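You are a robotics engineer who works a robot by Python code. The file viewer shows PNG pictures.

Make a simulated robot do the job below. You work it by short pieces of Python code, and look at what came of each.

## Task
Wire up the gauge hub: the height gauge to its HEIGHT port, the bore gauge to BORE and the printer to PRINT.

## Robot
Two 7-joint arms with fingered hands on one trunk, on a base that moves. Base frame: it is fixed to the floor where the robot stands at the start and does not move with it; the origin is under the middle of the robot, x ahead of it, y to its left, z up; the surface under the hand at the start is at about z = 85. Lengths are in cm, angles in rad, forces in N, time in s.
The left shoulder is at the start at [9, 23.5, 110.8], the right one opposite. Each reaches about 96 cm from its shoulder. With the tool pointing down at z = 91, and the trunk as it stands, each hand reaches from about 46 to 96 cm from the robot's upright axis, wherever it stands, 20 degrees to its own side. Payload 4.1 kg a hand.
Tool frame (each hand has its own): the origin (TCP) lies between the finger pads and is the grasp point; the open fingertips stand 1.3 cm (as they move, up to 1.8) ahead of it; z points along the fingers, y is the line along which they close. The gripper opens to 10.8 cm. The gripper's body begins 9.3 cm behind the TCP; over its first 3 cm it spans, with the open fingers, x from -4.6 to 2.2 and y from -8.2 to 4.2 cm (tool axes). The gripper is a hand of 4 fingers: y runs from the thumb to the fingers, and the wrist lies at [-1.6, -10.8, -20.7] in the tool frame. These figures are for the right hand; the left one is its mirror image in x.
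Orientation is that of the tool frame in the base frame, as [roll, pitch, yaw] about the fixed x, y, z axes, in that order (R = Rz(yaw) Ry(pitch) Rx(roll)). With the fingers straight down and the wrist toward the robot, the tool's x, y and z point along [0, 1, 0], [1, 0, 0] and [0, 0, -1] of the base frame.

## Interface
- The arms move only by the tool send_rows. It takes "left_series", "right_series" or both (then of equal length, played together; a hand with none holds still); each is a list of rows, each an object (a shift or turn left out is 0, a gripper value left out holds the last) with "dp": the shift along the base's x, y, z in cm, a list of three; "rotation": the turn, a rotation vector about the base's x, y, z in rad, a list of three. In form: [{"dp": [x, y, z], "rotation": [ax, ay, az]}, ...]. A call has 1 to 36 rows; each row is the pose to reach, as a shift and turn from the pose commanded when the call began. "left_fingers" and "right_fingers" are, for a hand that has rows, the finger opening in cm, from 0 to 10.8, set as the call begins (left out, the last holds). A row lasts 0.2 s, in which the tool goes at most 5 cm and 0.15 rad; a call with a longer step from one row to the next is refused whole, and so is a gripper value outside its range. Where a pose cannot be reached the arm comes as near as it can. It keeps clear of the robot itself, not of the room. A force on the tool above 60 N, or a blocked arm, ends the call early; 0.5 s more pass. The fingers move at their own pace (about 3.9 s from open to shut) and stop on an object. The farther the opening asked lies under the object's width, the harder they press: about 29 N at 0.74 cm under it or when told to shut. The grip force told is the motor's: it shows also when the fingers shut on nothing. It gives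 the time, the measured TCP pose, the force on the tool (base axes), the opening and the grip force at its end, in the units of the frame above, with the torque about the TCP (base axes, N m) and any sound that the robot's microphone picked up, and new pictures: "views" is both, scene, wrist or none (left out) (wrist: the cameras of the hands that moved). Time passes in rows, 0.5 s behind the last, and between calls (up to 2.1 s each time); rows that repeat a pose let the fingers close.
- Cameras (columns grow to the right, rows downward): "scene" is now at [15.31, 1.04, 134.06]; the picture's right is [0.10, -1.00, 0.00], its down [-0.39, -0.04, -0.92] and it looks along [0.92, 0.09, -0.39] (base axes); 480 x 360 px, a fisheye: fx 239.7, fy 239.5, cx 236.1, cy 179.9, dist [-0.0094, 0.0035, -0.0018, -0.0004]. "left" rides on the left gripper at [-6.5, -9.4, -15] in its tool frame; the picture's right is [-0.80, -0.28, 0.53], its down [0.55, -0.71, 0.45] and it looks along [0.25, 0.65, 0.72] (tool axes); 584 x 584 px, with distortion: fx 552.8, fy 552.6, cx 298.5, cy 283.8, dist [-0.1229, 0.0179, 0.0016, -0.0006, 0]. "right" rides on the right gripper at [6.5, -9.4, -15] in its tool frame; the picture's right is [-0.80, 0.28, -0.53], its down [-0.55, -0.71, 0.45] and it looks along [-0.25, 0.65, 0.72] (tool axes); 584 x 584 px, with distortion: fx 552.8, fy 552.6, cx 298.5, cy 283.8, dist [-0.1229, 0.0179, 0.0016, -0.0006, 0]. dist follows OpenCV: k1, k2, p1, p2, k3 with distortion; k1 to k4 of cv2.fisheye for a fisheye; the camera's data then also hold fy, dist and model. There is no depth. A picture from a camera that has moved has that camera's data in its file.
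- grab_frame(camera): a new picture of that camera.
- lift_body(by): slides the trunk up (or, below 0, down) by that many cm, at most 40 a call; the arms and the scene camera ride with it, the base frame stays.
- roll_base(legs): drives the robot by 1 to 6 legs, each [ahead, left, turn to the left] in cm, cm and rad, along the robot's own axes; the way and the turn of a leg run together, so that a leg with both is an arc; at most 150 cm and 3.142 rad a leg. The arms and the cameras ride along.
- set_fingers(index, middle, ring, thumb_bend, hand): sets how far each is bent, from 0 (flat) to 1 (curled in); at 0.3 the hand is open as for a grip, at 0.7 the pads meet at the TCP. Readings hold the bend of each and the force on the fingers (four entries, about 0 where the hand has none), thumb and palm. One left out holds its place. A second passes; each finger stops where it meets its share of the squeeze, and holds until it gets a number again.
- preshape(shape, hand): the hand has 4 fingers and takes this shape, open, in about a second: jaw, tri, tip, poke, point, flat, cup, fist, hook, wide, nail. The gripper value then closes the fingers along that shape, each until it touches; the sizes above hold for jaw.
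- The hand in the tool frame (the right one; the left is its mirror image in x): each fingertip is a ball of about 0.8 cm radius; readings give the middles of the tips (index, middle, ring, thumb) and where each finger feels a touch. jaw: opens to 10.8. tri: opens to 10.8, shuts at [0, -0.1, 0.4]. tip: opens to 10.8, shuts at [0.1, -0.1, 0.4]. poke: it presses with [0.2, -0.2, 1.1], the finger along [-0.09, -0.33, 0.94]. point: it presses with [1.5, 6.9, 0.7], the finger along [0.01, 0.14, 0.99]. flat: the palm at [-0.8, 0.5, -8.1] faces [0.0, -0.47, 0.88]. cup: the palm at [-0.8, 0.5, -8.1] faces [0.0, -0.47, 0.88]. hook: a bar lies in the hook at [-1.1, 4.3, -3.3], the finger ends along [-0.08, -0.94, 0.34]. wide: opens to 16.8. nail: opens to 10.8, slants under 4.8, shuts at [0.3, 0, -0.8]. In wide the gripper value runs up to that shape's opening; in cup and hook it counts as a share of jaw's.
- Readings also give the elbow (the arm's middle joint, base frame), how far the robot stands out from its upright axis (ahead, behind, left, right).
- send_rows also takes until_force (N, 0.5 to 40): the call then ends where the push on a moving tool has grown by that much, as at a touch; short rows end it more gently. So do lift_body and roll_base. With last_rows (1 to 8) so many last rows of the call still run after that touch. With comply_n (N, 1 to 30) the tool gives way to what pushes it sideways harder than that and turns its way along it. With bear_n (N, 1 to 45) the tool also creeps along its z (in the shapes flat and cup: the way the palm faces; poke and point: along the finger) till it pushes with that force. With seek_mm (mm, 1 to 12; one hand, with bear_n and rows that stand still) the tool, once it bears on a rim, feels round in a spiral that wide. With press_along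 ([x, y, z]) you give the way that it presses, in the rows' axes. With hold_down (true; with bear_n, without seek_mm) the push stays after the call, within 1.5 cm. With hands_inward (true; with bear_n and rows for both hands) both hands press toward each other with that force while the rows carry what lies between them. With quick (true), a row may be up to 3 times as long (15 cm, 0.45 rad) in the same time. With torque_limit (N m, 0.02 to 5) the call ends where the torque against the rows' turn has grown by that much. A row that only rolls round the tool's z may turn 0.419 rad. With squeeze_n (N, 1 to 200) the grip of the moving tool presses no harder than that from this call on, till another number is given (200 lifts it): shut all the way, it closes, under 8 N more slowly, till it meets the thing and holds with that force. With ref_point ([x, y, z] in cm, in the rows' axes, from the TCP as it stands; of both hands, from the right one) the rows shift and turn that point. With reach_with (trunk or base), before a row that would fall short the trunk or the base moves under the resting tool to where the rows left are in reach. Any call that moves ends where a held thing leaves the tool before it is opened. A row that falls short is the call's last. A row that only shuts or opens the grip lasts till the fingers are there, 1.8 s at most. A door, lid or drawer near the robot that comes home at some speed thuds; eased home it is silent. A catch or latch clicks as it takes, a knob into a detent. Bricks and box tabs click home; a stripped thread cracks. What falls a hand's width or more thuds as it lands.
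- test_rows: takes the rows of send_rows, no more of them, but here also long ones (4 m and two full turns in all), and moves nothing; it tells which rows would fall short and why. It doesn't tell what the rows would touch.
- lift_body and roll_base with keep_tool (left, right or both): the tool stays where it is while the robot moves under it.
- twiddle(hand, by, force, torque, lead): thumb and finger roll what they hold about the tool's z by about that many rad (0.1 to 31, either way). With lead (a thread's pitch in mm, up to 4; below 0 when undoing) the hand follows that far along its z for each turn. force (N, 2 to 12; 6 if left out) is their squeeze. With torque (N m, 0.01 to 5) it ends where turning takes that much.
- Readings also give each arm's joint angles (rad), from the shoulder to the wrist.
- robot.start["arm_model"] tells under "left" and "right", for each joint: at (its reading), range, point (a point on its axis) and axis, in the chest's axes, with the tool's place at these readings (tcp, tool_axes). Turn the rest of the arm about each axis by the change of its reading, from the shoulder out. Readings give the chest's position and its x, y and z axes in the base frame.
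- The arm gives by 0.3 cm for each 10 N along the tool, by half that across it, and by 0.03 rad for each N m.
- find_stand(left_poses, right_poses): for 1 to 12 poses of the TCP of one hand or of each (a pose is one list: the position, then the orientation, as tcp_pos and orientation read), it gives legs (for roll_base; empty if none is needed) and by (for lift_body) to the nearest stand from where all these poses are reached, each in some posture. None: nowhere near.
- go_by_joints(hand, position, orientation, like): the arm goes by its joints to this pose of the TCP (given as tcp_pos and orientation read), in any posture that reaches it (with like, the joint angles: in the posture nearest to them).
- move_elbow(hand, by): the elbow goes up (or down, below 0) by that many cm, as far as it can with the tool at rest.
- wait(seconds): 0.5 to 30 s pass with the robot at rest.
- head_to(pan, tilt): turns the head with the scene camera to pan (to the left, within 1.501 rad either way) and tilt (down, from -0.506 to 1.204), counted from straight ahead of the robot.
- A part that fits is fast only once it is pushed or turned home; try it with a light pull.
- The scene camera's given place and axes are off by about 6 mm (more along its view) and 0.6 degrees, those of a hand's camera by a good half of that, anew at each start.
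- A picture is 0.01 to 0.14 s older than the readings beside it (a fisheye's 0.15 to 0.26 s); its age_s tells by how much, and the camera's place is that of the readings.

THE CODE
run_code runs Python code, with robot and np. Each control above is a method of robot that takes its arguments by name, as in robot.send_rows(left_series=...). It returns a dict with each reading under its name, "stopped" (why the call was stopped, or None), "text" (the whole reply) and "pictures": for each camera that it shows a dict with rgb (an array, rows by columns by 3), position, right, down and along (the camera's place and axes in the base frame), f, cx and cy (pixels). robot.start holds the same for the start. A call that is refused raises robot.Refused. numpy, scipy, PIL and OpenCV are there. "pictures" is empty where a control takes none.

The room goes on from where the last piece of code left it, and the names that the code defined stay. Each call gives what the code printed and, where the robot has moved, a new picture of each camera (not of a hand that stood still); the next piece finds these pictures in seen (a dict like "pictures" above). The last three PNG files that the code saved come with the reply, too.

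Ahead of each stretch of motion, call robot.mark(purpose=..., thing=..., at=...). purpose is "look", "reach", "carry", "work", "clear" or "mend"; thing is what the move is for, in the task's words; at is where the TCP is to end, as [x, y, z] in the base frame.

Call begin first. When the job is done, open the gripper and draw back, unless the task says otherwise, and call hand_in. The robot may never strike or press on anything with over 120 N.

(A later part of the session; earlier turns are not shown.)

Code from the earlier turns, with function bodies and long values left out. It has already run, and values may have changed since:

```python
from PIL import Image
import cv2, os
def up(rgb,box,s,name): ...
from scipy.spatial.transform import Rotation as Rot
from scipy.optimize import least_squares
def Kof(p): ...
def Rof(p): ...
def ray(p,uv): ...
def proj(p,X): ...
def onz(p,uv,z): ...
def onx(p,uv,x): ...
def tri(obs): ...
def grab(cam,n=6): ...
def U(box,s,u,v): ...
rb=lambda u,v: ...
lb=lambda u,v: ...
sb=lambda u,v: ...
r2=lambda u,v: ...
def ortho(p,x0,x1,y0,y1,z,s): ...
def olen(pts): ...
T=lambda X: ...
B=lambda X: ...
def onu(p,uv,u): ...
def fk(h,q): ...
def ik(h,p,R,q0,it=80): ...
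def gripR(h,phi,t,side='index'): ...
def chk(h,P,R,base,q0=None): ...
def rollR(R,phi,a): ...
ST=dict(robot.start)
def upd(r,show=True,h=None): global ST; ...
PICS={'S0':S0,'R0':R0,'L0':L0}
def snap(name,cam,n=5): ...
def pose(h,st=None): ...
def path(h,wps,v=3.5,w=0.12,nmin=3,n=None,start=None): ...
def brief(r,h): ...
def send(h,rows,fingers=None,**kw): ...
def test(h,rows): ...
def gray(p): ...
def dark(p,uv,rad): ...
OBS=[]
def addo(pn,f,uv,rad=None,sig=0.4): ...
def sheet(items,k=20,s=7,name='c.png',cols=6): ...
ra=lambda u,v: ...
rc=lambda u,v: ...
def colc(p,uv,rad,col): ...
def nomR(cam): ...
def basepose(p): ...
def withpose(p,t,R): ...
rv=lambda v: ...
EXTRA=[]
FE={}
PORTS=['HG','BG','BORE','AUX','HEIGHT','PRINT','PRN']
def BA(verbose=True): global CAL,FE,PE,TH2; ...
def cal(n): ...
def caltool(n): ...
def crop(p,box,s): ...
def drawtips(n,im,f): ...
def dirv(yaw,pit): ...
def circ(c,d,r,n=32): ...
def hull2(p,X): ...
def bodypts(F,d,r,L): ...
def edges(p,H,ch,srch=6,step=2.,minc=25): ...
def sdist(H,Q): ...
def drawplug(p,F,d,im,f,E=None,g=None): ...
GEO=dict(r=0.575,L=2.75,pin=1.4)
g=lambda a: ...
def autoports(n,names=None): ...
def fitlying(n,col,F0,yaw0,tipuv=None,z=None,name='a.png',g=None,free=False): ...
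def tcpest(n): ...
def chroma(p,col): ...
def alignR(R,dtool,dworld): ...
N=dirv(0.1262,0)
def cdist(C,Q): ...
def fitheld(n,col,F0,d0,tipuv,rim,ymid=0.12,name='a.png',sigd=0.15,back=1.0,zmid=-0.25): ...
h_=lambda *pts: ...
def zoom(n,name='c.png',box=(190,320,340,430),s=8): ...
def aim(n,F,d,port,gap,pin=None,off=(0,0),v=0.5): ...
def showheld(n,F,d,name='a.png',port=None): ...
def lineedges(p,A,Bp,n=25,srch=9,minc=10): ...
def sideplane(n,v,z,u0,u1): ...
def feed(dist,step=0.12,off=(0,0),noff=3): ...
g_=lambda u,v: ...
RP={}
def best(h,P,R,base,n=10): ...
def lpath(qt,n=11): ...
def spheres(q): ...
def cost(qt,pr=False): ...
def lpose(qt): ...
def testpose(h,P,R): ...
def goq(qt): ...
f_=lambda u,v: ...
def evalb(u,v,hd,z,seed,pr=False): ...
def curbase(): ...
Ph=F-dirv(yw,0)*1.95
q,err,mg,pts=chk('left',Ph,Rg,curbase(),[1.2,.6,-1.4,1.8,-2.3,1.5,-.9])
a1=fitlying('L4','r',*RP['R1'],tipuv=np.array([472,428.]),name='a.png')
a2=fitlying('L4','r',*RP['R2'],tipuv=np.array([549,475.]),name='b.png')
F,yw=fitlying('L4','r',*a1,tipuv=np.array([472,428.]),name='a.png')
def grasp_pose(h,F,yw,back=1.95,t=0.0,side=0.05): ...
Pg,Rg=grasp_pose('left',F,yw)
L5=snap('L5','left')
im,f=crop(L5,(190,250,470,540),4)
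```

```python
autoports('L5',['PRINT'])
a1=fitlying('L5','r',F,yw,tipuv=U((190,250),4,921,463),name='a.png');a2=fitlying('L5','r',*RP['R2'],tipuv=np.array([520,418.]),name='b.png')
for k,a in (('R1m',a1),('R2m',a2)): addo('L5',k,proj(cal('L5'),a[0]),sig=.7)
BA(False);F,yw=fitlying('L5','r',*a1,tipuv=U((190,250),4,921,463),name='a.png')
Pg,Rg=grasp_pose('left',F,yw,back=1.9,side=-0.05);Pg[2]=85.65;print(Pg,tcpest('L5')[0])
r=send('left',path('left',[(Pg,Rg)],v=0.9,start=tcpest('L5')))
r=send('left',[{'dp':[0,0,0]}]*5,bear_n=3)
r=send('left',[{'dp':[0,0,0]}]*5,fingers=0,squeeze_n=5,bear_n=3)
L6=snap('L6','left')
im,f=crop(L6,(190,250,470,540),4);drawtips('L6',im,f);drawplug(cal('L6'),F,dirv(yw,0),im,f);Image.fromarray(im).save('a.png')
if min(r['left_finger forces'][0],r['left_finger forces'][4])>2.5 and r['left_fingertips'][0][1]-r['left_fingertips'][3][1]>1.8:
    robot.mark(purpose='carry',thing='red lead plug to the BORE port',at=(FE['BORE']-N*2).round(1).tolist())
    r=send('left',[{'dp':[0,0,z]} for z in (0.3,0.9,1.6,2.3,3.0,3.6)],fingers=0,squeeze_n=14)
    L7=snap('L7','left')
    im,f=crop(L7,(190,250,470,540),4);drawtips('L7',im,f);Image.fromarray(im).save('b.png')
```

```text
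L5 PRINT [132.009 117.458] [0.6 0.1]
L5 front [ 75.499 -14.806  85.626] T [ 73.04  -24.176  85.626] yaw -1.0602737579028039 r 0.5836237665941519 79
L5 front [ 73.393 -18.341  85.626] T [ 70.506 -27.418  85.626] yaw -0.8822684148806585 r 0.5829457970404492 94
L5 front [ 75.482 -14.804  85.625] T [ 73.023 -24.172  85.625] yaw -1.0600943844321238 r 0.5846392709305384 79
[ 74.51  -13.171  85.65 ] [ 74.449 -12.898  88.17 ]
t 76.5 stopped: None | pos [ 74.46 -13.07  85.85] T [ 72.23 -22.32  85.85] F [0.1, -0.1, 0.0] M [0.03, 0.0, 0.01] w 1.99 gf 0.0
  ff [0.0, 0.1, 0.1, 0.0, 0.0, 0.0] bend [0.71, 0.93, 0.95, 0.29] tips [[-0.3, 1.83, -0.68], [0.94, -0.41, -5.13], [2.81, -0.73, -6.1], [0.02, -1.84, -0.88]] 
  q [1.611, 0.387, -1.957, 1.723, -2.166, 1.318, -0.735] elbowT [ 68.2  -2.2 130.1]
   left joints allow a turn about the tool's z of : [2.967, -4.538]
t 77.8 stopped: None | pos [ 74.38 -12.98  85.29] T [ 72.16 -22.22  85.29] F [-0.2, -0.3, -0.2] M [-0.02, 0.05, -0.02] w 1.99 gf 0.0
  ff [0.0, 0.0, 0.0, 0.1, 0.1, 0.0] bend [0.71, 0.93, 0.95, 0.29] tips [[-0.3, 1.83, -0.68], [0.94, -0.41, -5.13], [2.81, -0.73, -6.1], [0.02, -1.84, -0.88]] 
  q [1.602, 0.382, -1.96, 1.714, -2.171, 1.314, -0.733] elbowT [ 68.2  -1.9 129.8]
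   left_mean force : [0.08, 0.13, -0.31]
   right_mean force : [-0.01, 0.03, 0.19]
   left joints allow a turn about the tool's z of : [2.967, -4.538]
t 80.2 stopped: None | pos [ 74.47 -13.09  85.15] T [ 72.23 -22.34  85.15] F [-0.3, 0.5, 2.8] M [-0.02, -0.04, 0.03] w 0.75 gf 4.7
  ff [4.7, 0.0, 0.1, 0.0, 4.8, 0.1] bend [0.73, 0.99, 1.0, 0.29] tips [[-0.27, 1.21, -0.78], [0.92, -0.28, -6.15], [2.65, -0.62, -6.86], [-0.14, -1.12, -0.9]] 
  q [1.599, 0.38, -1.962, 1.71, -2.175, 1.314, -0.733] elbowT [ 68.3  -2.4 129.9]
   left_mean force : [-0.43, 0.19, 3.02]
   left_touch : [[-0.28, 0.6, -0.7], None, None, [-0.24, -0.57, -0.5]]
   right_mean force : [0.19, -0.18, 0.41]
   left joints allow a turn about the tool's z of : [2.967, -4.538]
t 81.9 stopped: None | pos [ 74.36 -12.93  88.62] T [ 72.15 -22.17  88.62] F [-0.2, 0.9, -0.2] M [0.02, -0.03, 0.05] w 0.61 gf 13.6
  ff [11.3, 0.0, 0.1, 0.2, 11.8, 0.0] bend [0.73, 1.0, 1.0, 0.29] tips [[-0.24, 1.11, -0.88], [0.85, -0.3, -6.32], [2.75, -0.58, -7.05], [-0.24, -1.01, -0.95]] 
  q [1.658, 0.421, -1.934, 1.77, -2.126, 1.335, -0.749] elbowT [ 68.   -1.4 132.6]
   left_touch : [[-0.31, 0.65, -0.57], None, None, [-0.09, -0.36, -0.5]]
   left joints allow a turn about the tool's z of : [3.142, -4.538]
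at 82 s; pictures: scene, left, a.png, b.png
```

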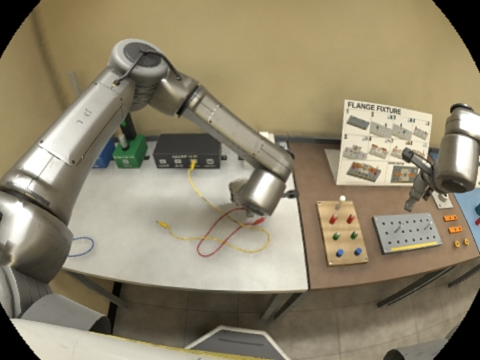

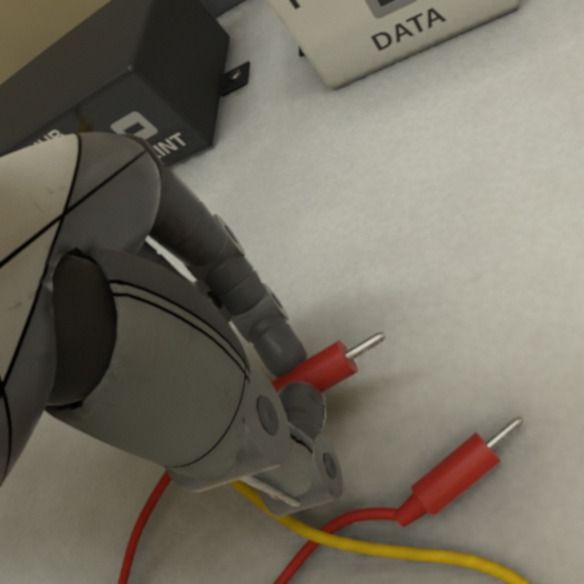

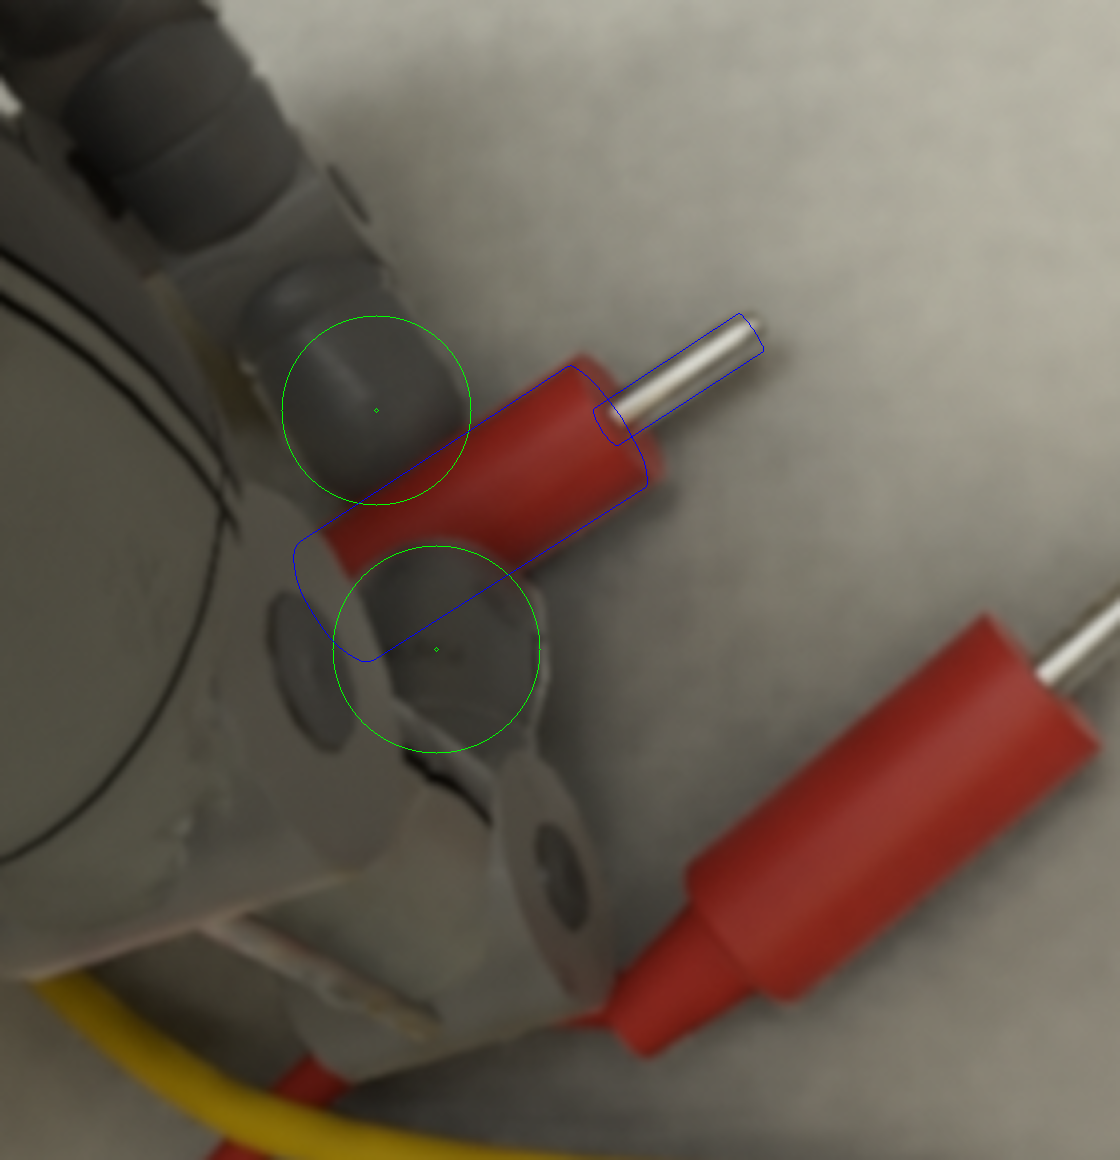

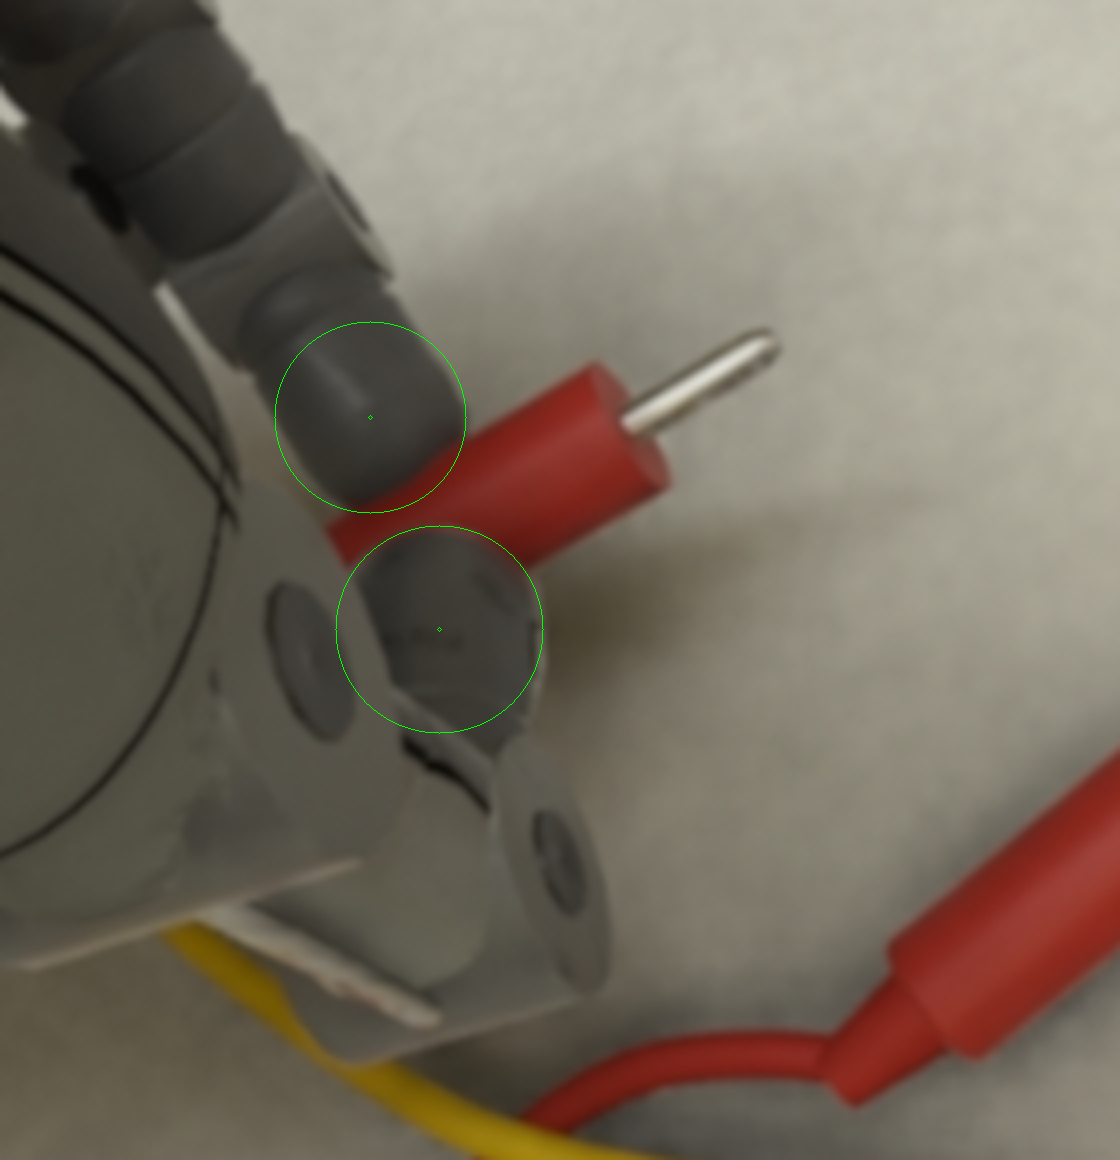

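```python
ZB={'right':(190,320,340,430),'left':(260,310,410,420)}
GX={'right':0.1,'left':-0.2}
def bright(rgb,gm=0.6): return np.clip((rgb/255.)**gm*255,0,255).astype(np.uint8)
def zoom(n,name='c.png'): up(bright(PICS[n]['rgb']),ZB[PICS[n]['cam']],8,name)
def zp(h,*pts): return np.array([U(ZB[h],8,*q) for q in pts]).squeeze()
def showheld(n,F,d,name='a.png',port=None,E=None):
    p=caltool(n);q=dict(p);q['rgb']=bright(p['rgb'])
    im,f=crop(q,ZB[p['cam']],8);drawplug(p,F,d,im,f,E);cv2.polylines(im,[np.array([f(u) for u in proj(p,circ(F,d,GEO['r']))])],True,(0,0,255),1)
    if port:
        cv2.line(im,f(proj(cal(n),FE[port])),f(proj(cal(n),FE[port]-N*4)),(0,255,0),1);cv2.circle(im,f(proj(cal(n),FE[port])),5,(0,255,0),1)
    Image.fromarray(im).save(name)
    t_,R_=tcpest(n); print('   world(T): dir',T(R_@d),'tip',T(t_+R_@(F+d*GEO['pin'])),'port',T(FE[port]) if port else '')
def fitheld(n,col,F0,d0,tipuv,rim,ymid=0.12,zmid=-0.45,name='a.png',sigd=0.15,back=1.0,port=None):
    g=GEO; p=caltool(n);ch=chroma(p,col);rim=np.array(rim).reshape(-1,2);gx=GX[p['cam']]
    a0=np.array([np.arctan2(d0[1],d0[0]),np.arcsin(d0[2])]); x=np.r_[F0,a0];E=np.zeros((0,2))
    for it in range(3):
        def res(x):
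            F=x[:3];d=dirv(*x[3:]);Gp=F-d*(F[0]-gx)/d[0]
            return np.r_[sdist(hull2(p,bodypts(F,d,g['r']+.008,g['L'])),E)/1.0,sdist(proj(p,circ(F,d,g['r']+.005,64)),rim)/.5,(proj(p,F+d*g['pin'])-tipuv)/.5,(x[3:]-a0)/sigd,(Gp[1]-ymid)/.05,(Gp[2]-zmid)/.1]
        x=least_squares(res,x,loss='soft_l1',f_scale=1.5).x
        F=x[:3];d=dirv(*x[3:]);E=edges(p,hull2(p,bodypts(F,d,g['r'],g['L'])),ch,srch=4,minc=15)
        a,b=proj(p,F),proj(p,F-d*back);s=(E-a)@(b-a)/((b-a)@(b-a));E=E[(s<1)&(s>.25)]
    print(n,'in tool: front',F,'dir',d,'tip',F+d*g['pin'],'grip pt',F-d*(F[0]-gx)/d[0])
    showheld(n,F,d,name,port,np.r_[E,rim]); return F,d
def aim(n,F,d,port,gap,pin=None,off=(0,0),v=0.5):
    t_,R_=tcpest(n); Rn=alignR(R_,d,N); tip=F+d*(GEO['pin'] if pin is None else pin)
    Pn=FE[port]-N*gap+B([0,off[0],off[1]])-Rn@tip
    return path(PICS[n]['cam'],[(Pn,Rn)],v=v,w=0.05,start=(t_,R_))
f_=lambda u,v:U((190,250),4,u,v)
Fh,dh=fitheld('L7','r',np.array([-2,.1,-.45]),np.array([-1,0.0001,0]),f_(779,341),[f_(597,362),f_(670,484),f_(620,380),f_(667,455),f_(603,400),f_(640,460)],sigd=.06)
Ri=alignR(gripR('left',0.1258,0),dh,N)
Ppre=FE['BORE']-N*1.3-Ri@(Fh+dh*1.4)
rows=path('left',[(B([77,-10,93.5]),gripR('left',-.5,0)),(Ppre-N*3.5+B([0,-2.5,1.5]),gripR('left',0.05,0)),(Ppre,Ri)],v=2.2,w=0.11,start=tcpest('L7'))
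rt=test('left',rows)
if 'every row is in reach' in rt:
    r=send('left',rows)
    L8=snap('L8','left',8);S23=snap('S23','scene',8);zoom('L8');up(S23['rgb'],(110,125,300,270),7,'b.png')
```

```text
L7 in tool: front [-2.101  0.105 -0.197] dir [-0.999 -0.015  0.051] tip [-3.499  0.084 -0.125] grip pt [-0.2    0.134 -0.294]
   world(T): dir [ 0.352 -0.934 -0.052] tip [ 73.496 -25.46   88.846] port 
16 rows: every row is in reach
left fingertips at the last pose, as now bent (base frame): [[85.1, 19.5, 89.5], [83.8, 17.9, 94.9], [82.0, 17.4, 95.6], [85.3, 17.4, 89.5]]
t 85.6 stopped: None | pos [85.12 18.32 88.61] T [86.75  7.48 88.61] F [-0.4, -0.7, -0.5] M [0.03, 0.01, 0.01] w 0.64 gf 14.2
  ff [11.7, 0.0, 0.1, 0.0, 12.3, 0.0] bend [0.73, 1.0, 1.0, 0.29] tips [[-0.24, 1.11, -0.88], [0.85, -0.3, -6.32], [2.75, -0.58, -7.05], [-0.24, -1.01, -0.95]] 
  q [1.466, 0.834, -1.932, 1.258, -1.765, 1.426, -0.62] elbowT [ 66.   15.5 129.8]
   left_touch : [[-0.25, 0.57, -0.58], None, None, [0.1, -0.36, -0.5]]
   left joints allow a turn about the tool's z of : [3.316, -4.014]
at 86 s; pictures: scene, left, a.png, c.png, b.png
```

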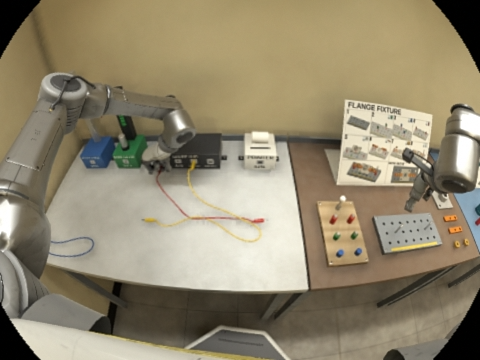

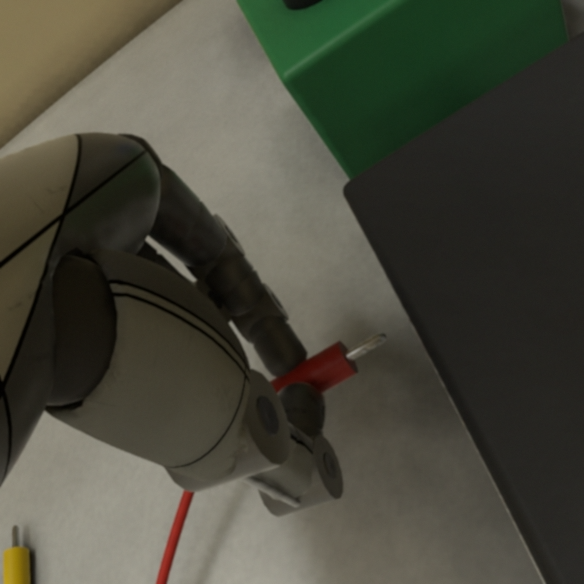

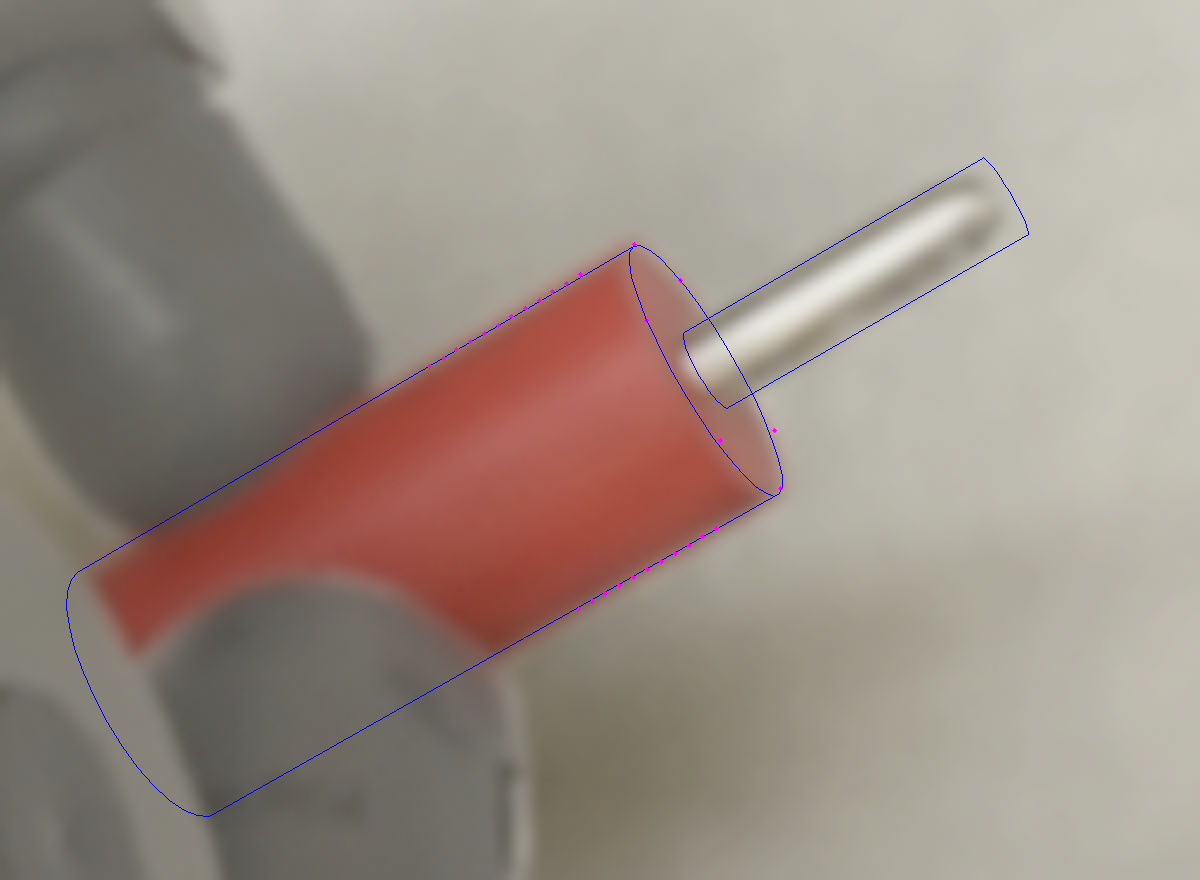

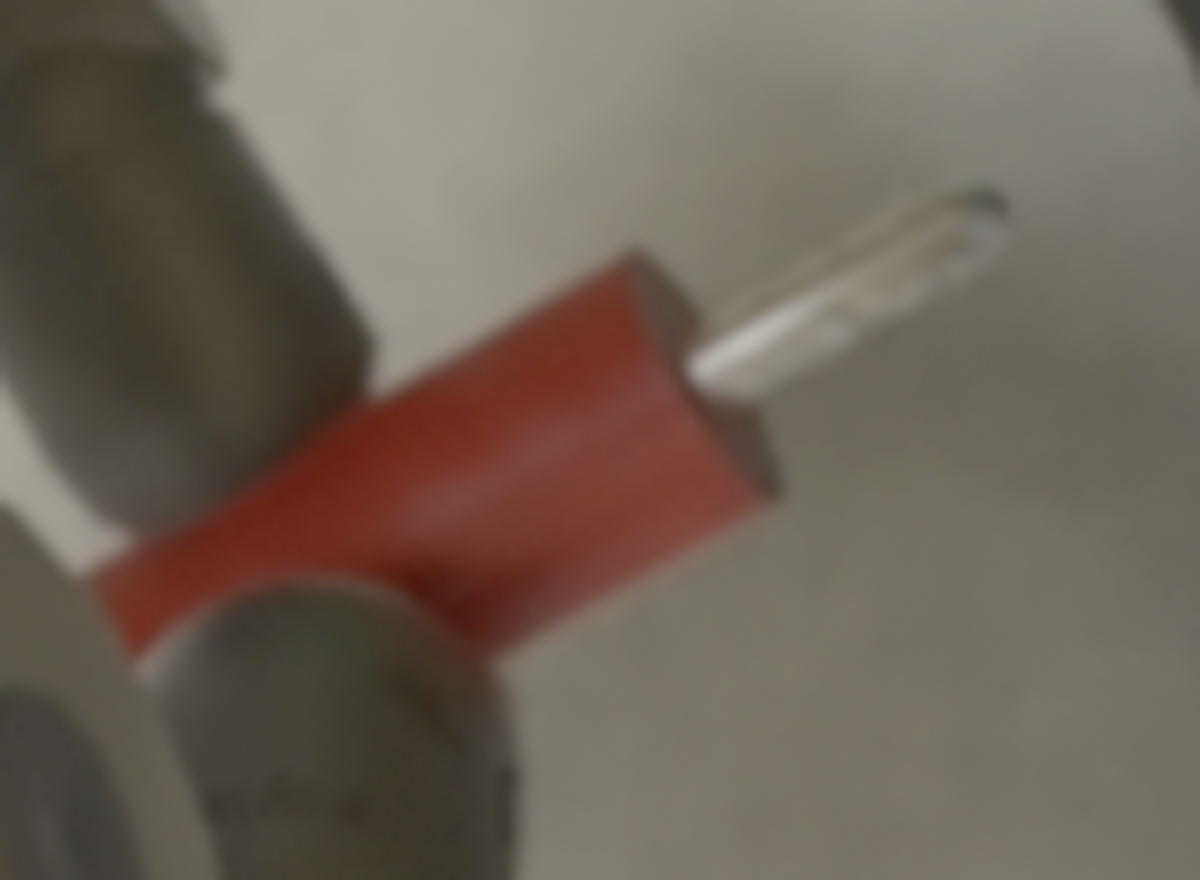

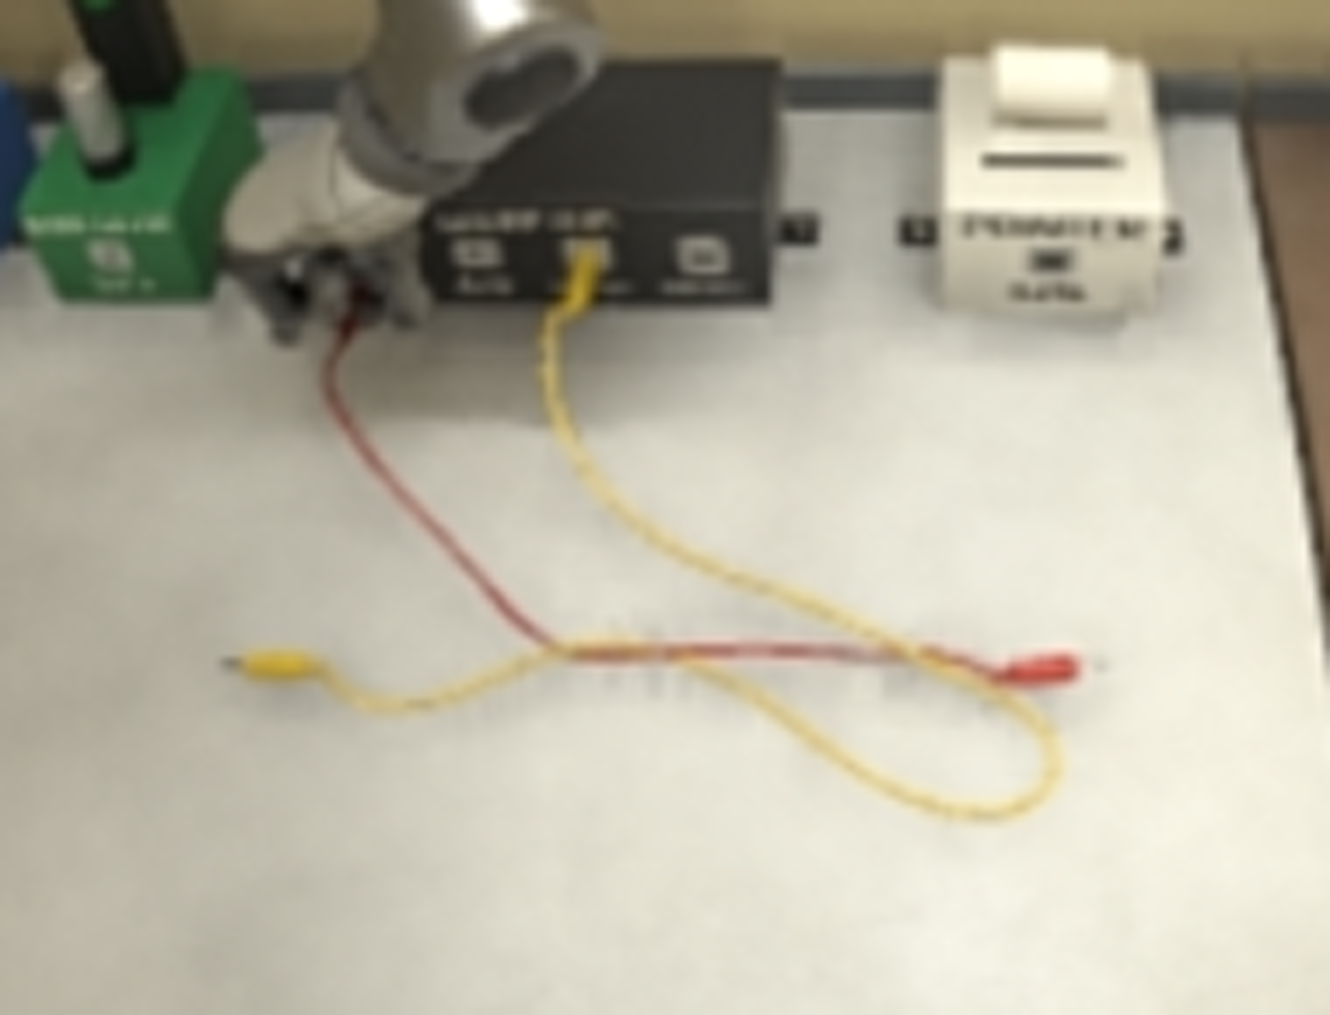

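```python
def fitheld(n,col,F0,d0,tipuv,rim,ymid=0.12,zmid=-0.45,name='a.png',sigd=(0.1,0.04),back=1.0,port=None):
    g=GEO; p=caltool(n);ch=chroma(p,col);rim=np.array(rim).reshape(-1,2);gx=GX[p['cam']]
    a0=np.array([np.arctan2(d0[1],d0[0]),np.arcsin(d0[2])]); x=np.r_[F0,a0,g['r'],g['r']];E=np.zeros((0,2))
    for it in range(3):
        def res(x):
            F=x[:3];d=dirv(*x[3:5]);Gp=F-d*(F[0]-gx)/d[0]
            return np.r_[sdist(hull2(p,bodypts(F,d,x[5],g['L'])),E)/1.0,sdist(proj(p,circ(F,d,x[6],64)),rim)/.6,(proj(p,F+d*g['pin'])-tipuv)/.5,(x[3:5]-a0)/np.array(sigd),(Gp[1]-ymid)/.05,(Gp[2]-zmid)/.07,(x[5:]-.58)/.02]
        x=least_squares(res,x,loss='soft_l1',f_scale=1.5).x
        F=x[:3];d=dirv(*x[3:5]);E=edges(p,hull2(p,bodypts(F,d,g['r'],g['L'])),ch,srch=4,minc=15)
        a,b=proj(p,F),proj(p,F-d*back);s=(E-a)@(b-a)/((b-a)@(b-a));E=E[(s<1)&(s>.25)]
    print(n,'in tool: front',F,'dir',d,'tip',F+d*g['pin'],'grip pt',F-d*(F[0]-gx)/d[0],'r',x[5:])
    showheld(n,F,d,name,port,np.r_[E,rim]); return F,d
DX=np.array([-1,0.0001,0])
Fh,dh=fitheld('L8','r',Fh,DX,zp('left',(1005,203)),zp('left',(637,248),(783,497),(630,290),(660,355),(725,445),(755,480),(675,280),(705,320),(765,415),(782,460)),ymid=0.06,zmid=-0.44,port='BORE')
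# hub edges, refitted with the present calibration
def fitedge(M,sgn):
    A=np.array([[sgn*np.cos(a),sgn*np.sin(a),1] for a,v in M]+[[0,0,.3]]);b=np.array([sgn*np.cos(a)*v for a,v in M]+[.3*.3])
    s=np.linalg.lstsq(A,b,rcond=None)[0];print('centre v, dz, r',s,'res',A@s-b);return s
def edgeerr(s,sgn,a,v): return v-(np.array([sgn*np.cos(a),sgn*np.sin(a),1])@s)/(sgn*np.cos(a))
M=[sideplane(n,-12.8,92,*ur) for n,ur in (('R0',(93,102)),('R1',(100,103)),('R2',(93,102)),('R7',(92.5,100)),('R8',(92.5,100)),('R12',(92.5,100)),('R10',(92.5,98)))]
HUBR=fitedge(M,-1);vc=T((FE['BORE']+FE['PRINT'])/2)[1];HUBL=np.r_[2*vc-HUBR[0],HUBR[1:]];print(HUBL)
a,v=sideplane('L8',11.1,92,92.2,97);print('pose error to the left',edgeerr(HUBL,1,a,v))
a,v=sideplane('R2',11.0,92,94,102);print('check R2',edgeerr(HUBL,1,a,v))
```

```text
L8 in tool: front [-2.126  0.026 -0.282] dir [-0.999 -0.008  0.048] tip [-3.524  0.015 -0.215] grip pt [-0.2    0.042 -0.374] r [0.571 0.577]
   world(T): dir [1.    0.008 0.005] tip [90.177  7.567 89.085] port [91.27   7.696 89.067]
R0 25 angle -0.1222 mad 0.00023 v at z -13.004
R1 25 angle -0.0455 mad 0.00012 v at z -13.0
R2 25 angle -0.6694 mad 0.00139 v at z -13.209
R7 24 angle -1.1109 mad 0.00046 v at z -13.862
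R8 25 angle -1.1321 mad 0.00052 v at z -13.915
R12 25 angle -1.1224 mad 0.00041 v at z -13.886
R10 25 angle -1.2392 mad 0.00039 v at z -14.233
centre v, dz, r [-12.649   0.218   0.328] res [ 0.003 -0.012  0.025 -0.014 -0.012 -0.011  0.019  0.009]
[10.63   0.218  0.328]
L8 17 angle 0.8444 mad 0.00018 v at z 11.308
pose error to the left -0.062067432228792185
R2 21 angle 0.6156 mad 0.00082 v at z 11.154
check R2 -0.03254407412056182
at 86 s; pictures: a.png
```

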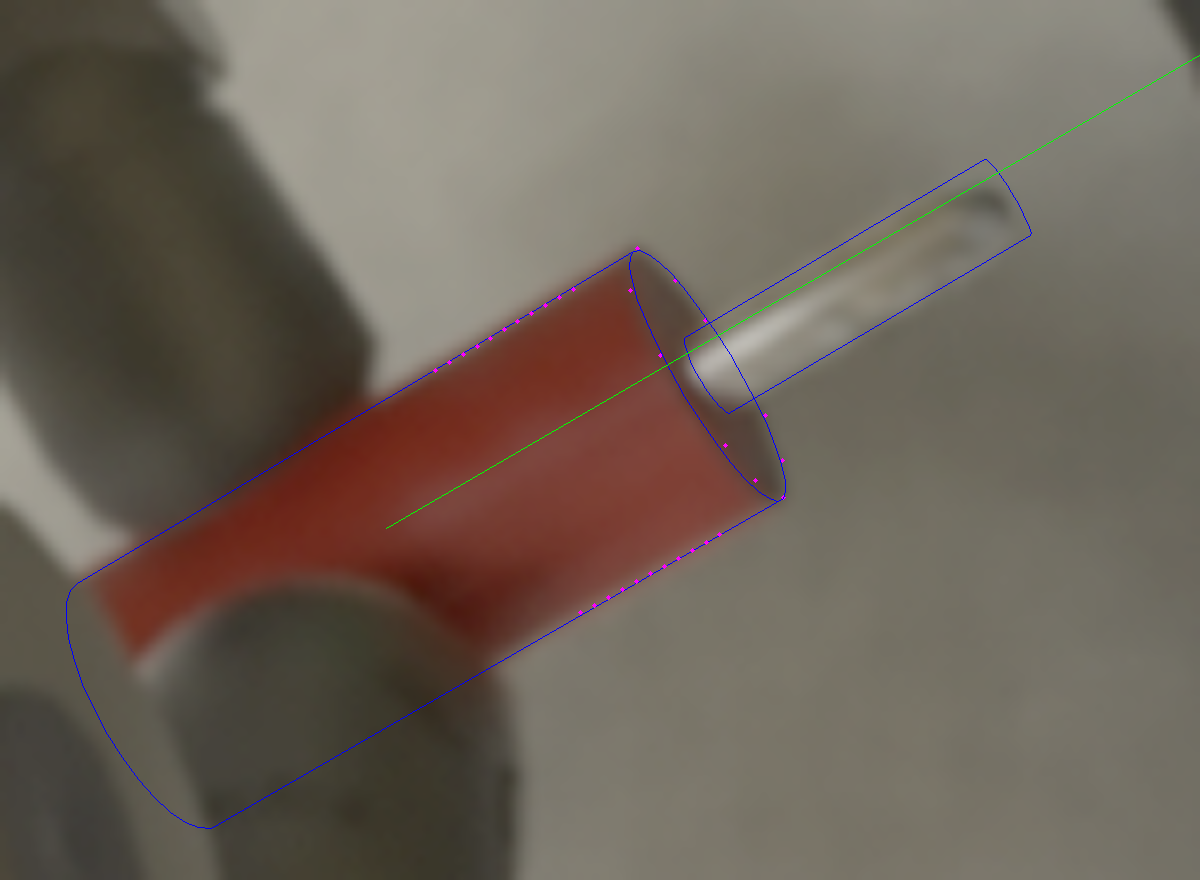

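```python
robot.mark(purpose='work',thing='red lead plug into the BORE port',at=(FE['BORE']-N*2.1-[0,0,.4]).round(1).tolist())
def depth(h,F,d,port,pin=1.4):
    t_,R_=pose(h);return (t_+R_@(F+d*pin)-FE[port])@N
rows=[{'dp':B([a,.08*min(1,a/.5),-.02*min(1,a/.5)]).tolist()} for a in [.25,.5,.72]+list(np.arange(.88,2.2,.13))]
r=send('left',rows,until_force=3.5);print('depth',depth('left',Fh,dh,'BORE'))
L9=snap('L9','left');showheld('L9',Fh,dh,port='BORE')
```

```text
t 88.6 stopped: stopped in row 12 (left hand): the force on the tool changed by as much as was asked; the commanded pose now lies on the row's line, as far along as the tool got | pos [86.74 18.74 88.57] T [88.41  7.69 88.57] F [1.6, 0.4, 0.4] M [-0.01, -0.01, 0.03] w 0.52 gf 13.7
  ff [12.3, 0.1, 0.0, 0.0, 12.7, 0.1] bend [0.73, 1.0, 1.0, 0.29] tips [[-0.24, 1.11, -0.88], [0.85, -0.3, -6.32], [2.75, -0.58, -7.05], [-0.24, -1.01, -0.95]] 
  q [1.459, 0.812, -1.925, 1.183, -1.759, 1.419, -0.67] elbowT [ 66.2  14.9 129.3]
   left_touch : [[-0.21, 0.61, -0.6], None, None, [-0.01, -0.41, -0.39]]
   left joints allow a turn about the tool's z of : [3.491, -4.014]
   stopped in row 12 (left hand) : the force on the tool changed by as much as was asked; the commanded pose now lies on the row's line, as far along as the tool got
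depth 0.6444720810723592
   world(T): dir [1.    0.007 0.006] tip [91.875  7.703 89.072] port [91.27   7.696 89.067]
at 89 s; pictures: scene, left, a.png
```

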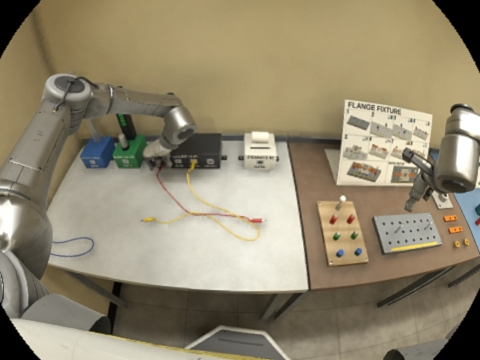

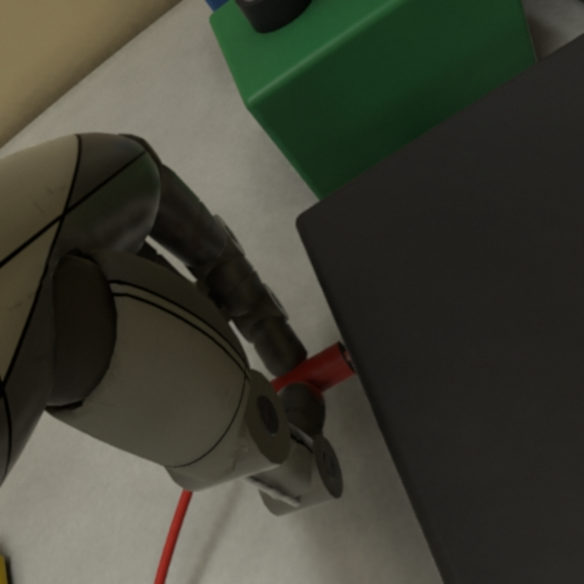

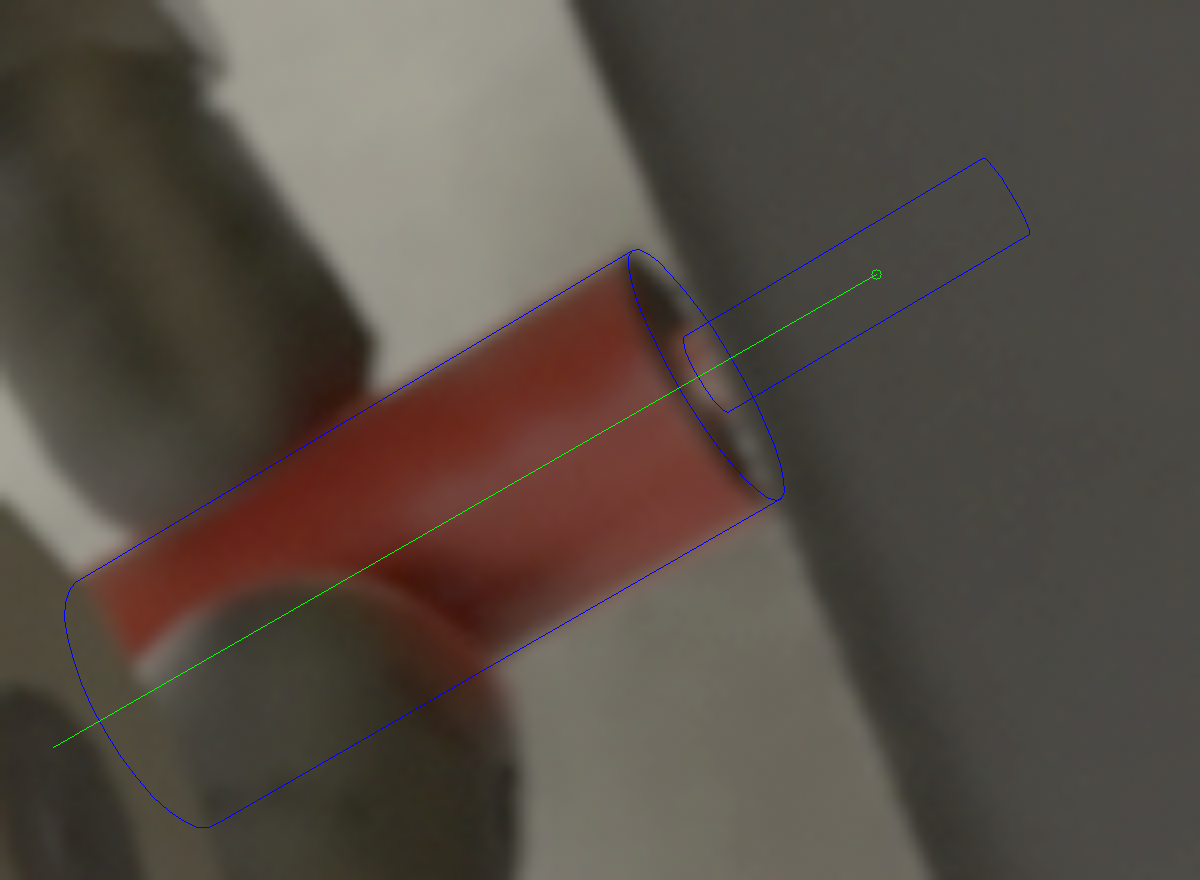

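```python
def pulltest(h,r,want=4.0,k=38.):
    f=np.array(r[h+'_contact_force'])@N;d=(want-f)/k
    return send(h,[{'dp':(-N*d*a).tolist()} for a in (.3,.6,.85,1,1,1)])
r=send('left',feed(1.3,step=0.13),until_force=16);print('depth',depth('left',Fh,dh,'BORE'))
if 'heard' in r:
    r=pulltest('left',r);print('depth',depth('left',Fh,dh,'BORE'))
```

```text
t 91.1 stopped: None | pos [87.62 18.97 88.75] T [89.31  7.81 88.75] F [-10.6, -0.9, 1.7] M [0.02, -0.07, 0.06] w 0.46 gf 13.9
  ff [12.1, 0.0, 0.1, 0.0, 13.3, 0.0] bend [0.73, 1.0, 1.0, 0.29] tips [[-0.24, 1.11, -0.88], [0.85, -0.3, -6.32], [2.75, -0.58, -7.05], [-0.24, -1.01, -0.95]] 
  q [1.452, 0.794, -1.918, 1.129, -1.752, 1.419, -0.705] elbowT [ 66.4  14.3 129.2]
   left_touch : [[-0.29, 0.69, -0.52], None, None, [0.11, -0.38, -0.21]]
   left joints allow a turn about the tool's z of : [3.491, -1.396]
depth 1.5454686621246292
at 91 s; pictures: scene, left
```

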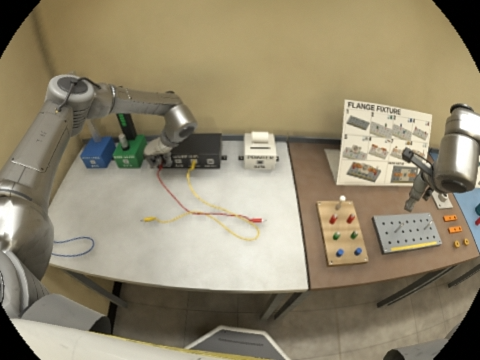

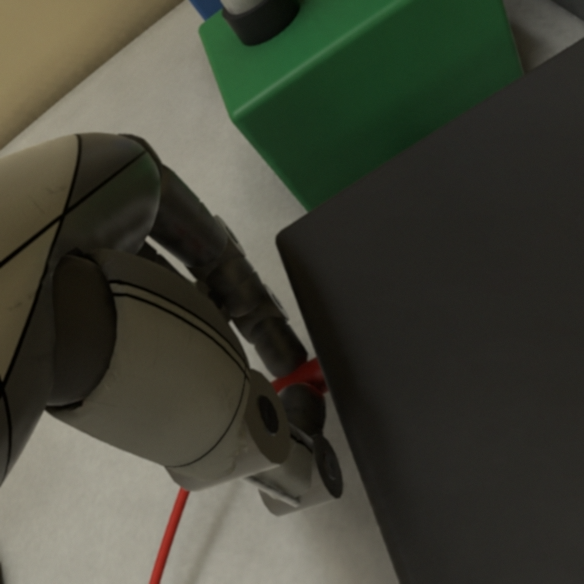

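```python
r=send('left',feed(0.4,step=0.1),until_force=10);print('depth',depth('left',Fh,dh,'BORE'))
if 'heard' in r:
    r=pulltest('left',r);print('depth',depth('left',Fh,dh,'BORE'))
```

```text
t 92.4 stopped: None | pos [87.95 18.9  88.58] T [89.63  7.7  88.58] F [-11.7, -0.7, 2.0] M [0.0, -0.03, 0.02] w 0.41 gf 14.0
  ff [12.6, 0.0, 0.0, 0.0, 12.4, 0.0] bend [0.73, 1.0, 1.0, 0.29] tips [[-0.24, 1.11, -0.88], [0.85, -0.3, -6.32], [2.75, -0.58, -7.05], [-0.24, -1.01, -0.95]] 
  q [1.45, 0.785, -1.916, 1.11, -1.749, 1.419, -0.717] elbowT [ 66.5  14.  129. ]
   left_touch : [[-0.18, 0.71, -0.49], None, None, [0.1, -0.42, -0.25]]
   left joints allow a turn about the tool's z of : [3.491, -1.222]
depth 1.8638788980740832
at 92 s; pictures: scene, left
```

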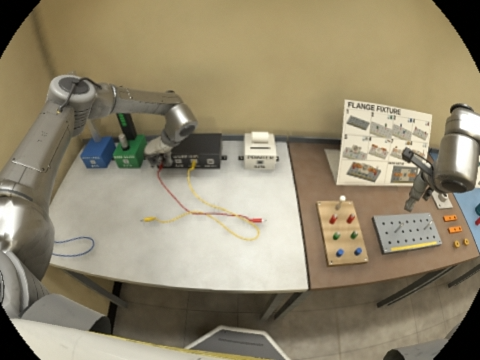

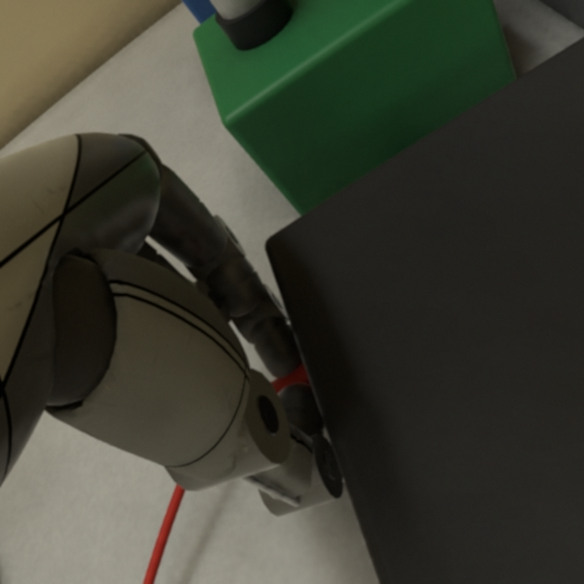

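```python
L10=snap('L10','left')
def cablex(n,col,rows=(500,505,510)):
    ch=chroma(PICS[n],col);o=[]
    for y in rows:
        v=np.clip(ch[y,140:220]-40,0,None);o.append(140+(v@np.arange(80))/v.sum())
    return np.round(o,1)
for n in ('L8','L9','L10'):
    c=cablex(n,'r');print(n,c,T(tcpest(n)[0]),T(onz(cal(n),(c[0],500),88)))
r=send('left',[{'dp':(N*a).tolist()} for a in (0,0.0,0.02,0.06,0.13,0.2,0.27)],fingers=0,squeeze_n=24,until_force=9);print('depth',depth('left',Fh,dh,'BORE'))
L11=snap('L11','left');n='L11';c=cablex(n,'r');print(n,c,T(tcpest(n)[0]),T(onz(cal(n),(c[0],500),88)))
```

```text
L8 [185.5 183.8 182.1] [86.67   7.499 88.685] [80.95   6.357 88.   ]
L9 [184.  182.3 180.7] [88.369  7.637 88.667] [82.602  6.516 88.   ]
L10 [175.4 173.6 171.8] [89.609  7.691 88.705] [83.445  6.725 88.   ]
t 94.3 stopped: None | pos [88.2  18.86 88.66] T [89.87  7.63 88.66] F [-10.3, 0.6, 3.4] M [0.02, -0.1, 0.12] w 0.39 gf 23.6
  ff [22.3, 0.0, 0.0, 0.2, 20.3, 0.0] bend [0.73, 1.0, 1.0, 0.26] tips [[-0.43, 1.15, -0.68], [0.85, -0.3, -6.32], [2.75, -0.58, -7.05], [-0.24, -1.01, -0.95]] 
  q [1.449, 0.78, -1.915, 1.094, -1.747, 1.419, -0.726] elbowT [ 66.5  14.1 128.7]
   left_touch : [[-0.23, 0.69, -0.43], None, None, [0.06, -0.34, -0.23]]
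   left joints allow a turn about the tool's z of : [3.491, -1.222]
   heard : snap
depth 2.107176812399295
L11 [173.8 172.  170.2] [89.871  7.607 88.687] [83.652  6.659 88.   ]
at 94 s; pictures: scene
```

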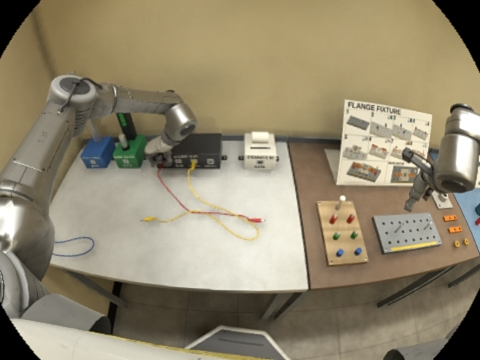

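```python
r=pulltest('left',r,k=32.);print('depth',depth('left',Fh,dh,'BORE'))
L12=snap('L12','left');n='L12';c=cablex(n,'r');print(n,c,T(tcpest(n)[0]),T(onz(cal(n),(c[0],500),88)))
def release(h,r,w=2.2):
    f=np.array(r[h+'_contact_force'])@N
    return send(h,[{'dp':(N*f/45).tolist()}]*3,fingers=w)
if np.array(r['left_mean force'])@N>2.5:
    robot.mark(purpose='clear',thing='red lead plug in the BORE port',at=(pose('left')[0]+[-1,0,3]).round(1).tolist())
    r=release('left',r)
S24=snap('S24','scene',8);up(S24['rgb'],(110,125,300,270),7,'b.png')
```

```text
t 96.0 stopped: None | pos [88.18 18.87 88.68] T [89.85  7.64 88.68] F [-1.2, 0.9, 2.1] M [0.01, -0.06, 0.09] w 0.36 gf 23.8
  ff [22.8, 0.0, 0.1, 0.0, 21.1, 0.0] bend [0.73, 1.0, 1.0, 0.26] tips [[-0.43, 1.15, -0.68], [0.85, -0.3, -6.32], [2.75, -0.58, -7.05], [-0.24, -0.97, -0.92]] 
  q [1.452, 0.787, -1.915, 1.108, -1.751, 1.417, -0.717] elbowT [ 66.3  14.1 129. ]
   left_mean force : [-1.91, 0.67, 2.28]
   left_touch : [[-0.24, 0.7, -0.3], None, None, [0.1, -0.34, -0.18]]
   right_mean force : [-0.13, 0.17, 0.21]
   left joints allow a turn about the tool's z of : [3.491, -1.222]
depth 2.0883465078326378
L12 [173.5 171.7 169.9] [89.848  7.59  88.748] [83.577  6.689 88.   ]
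at 96 s; pictures: scene, b.png
```

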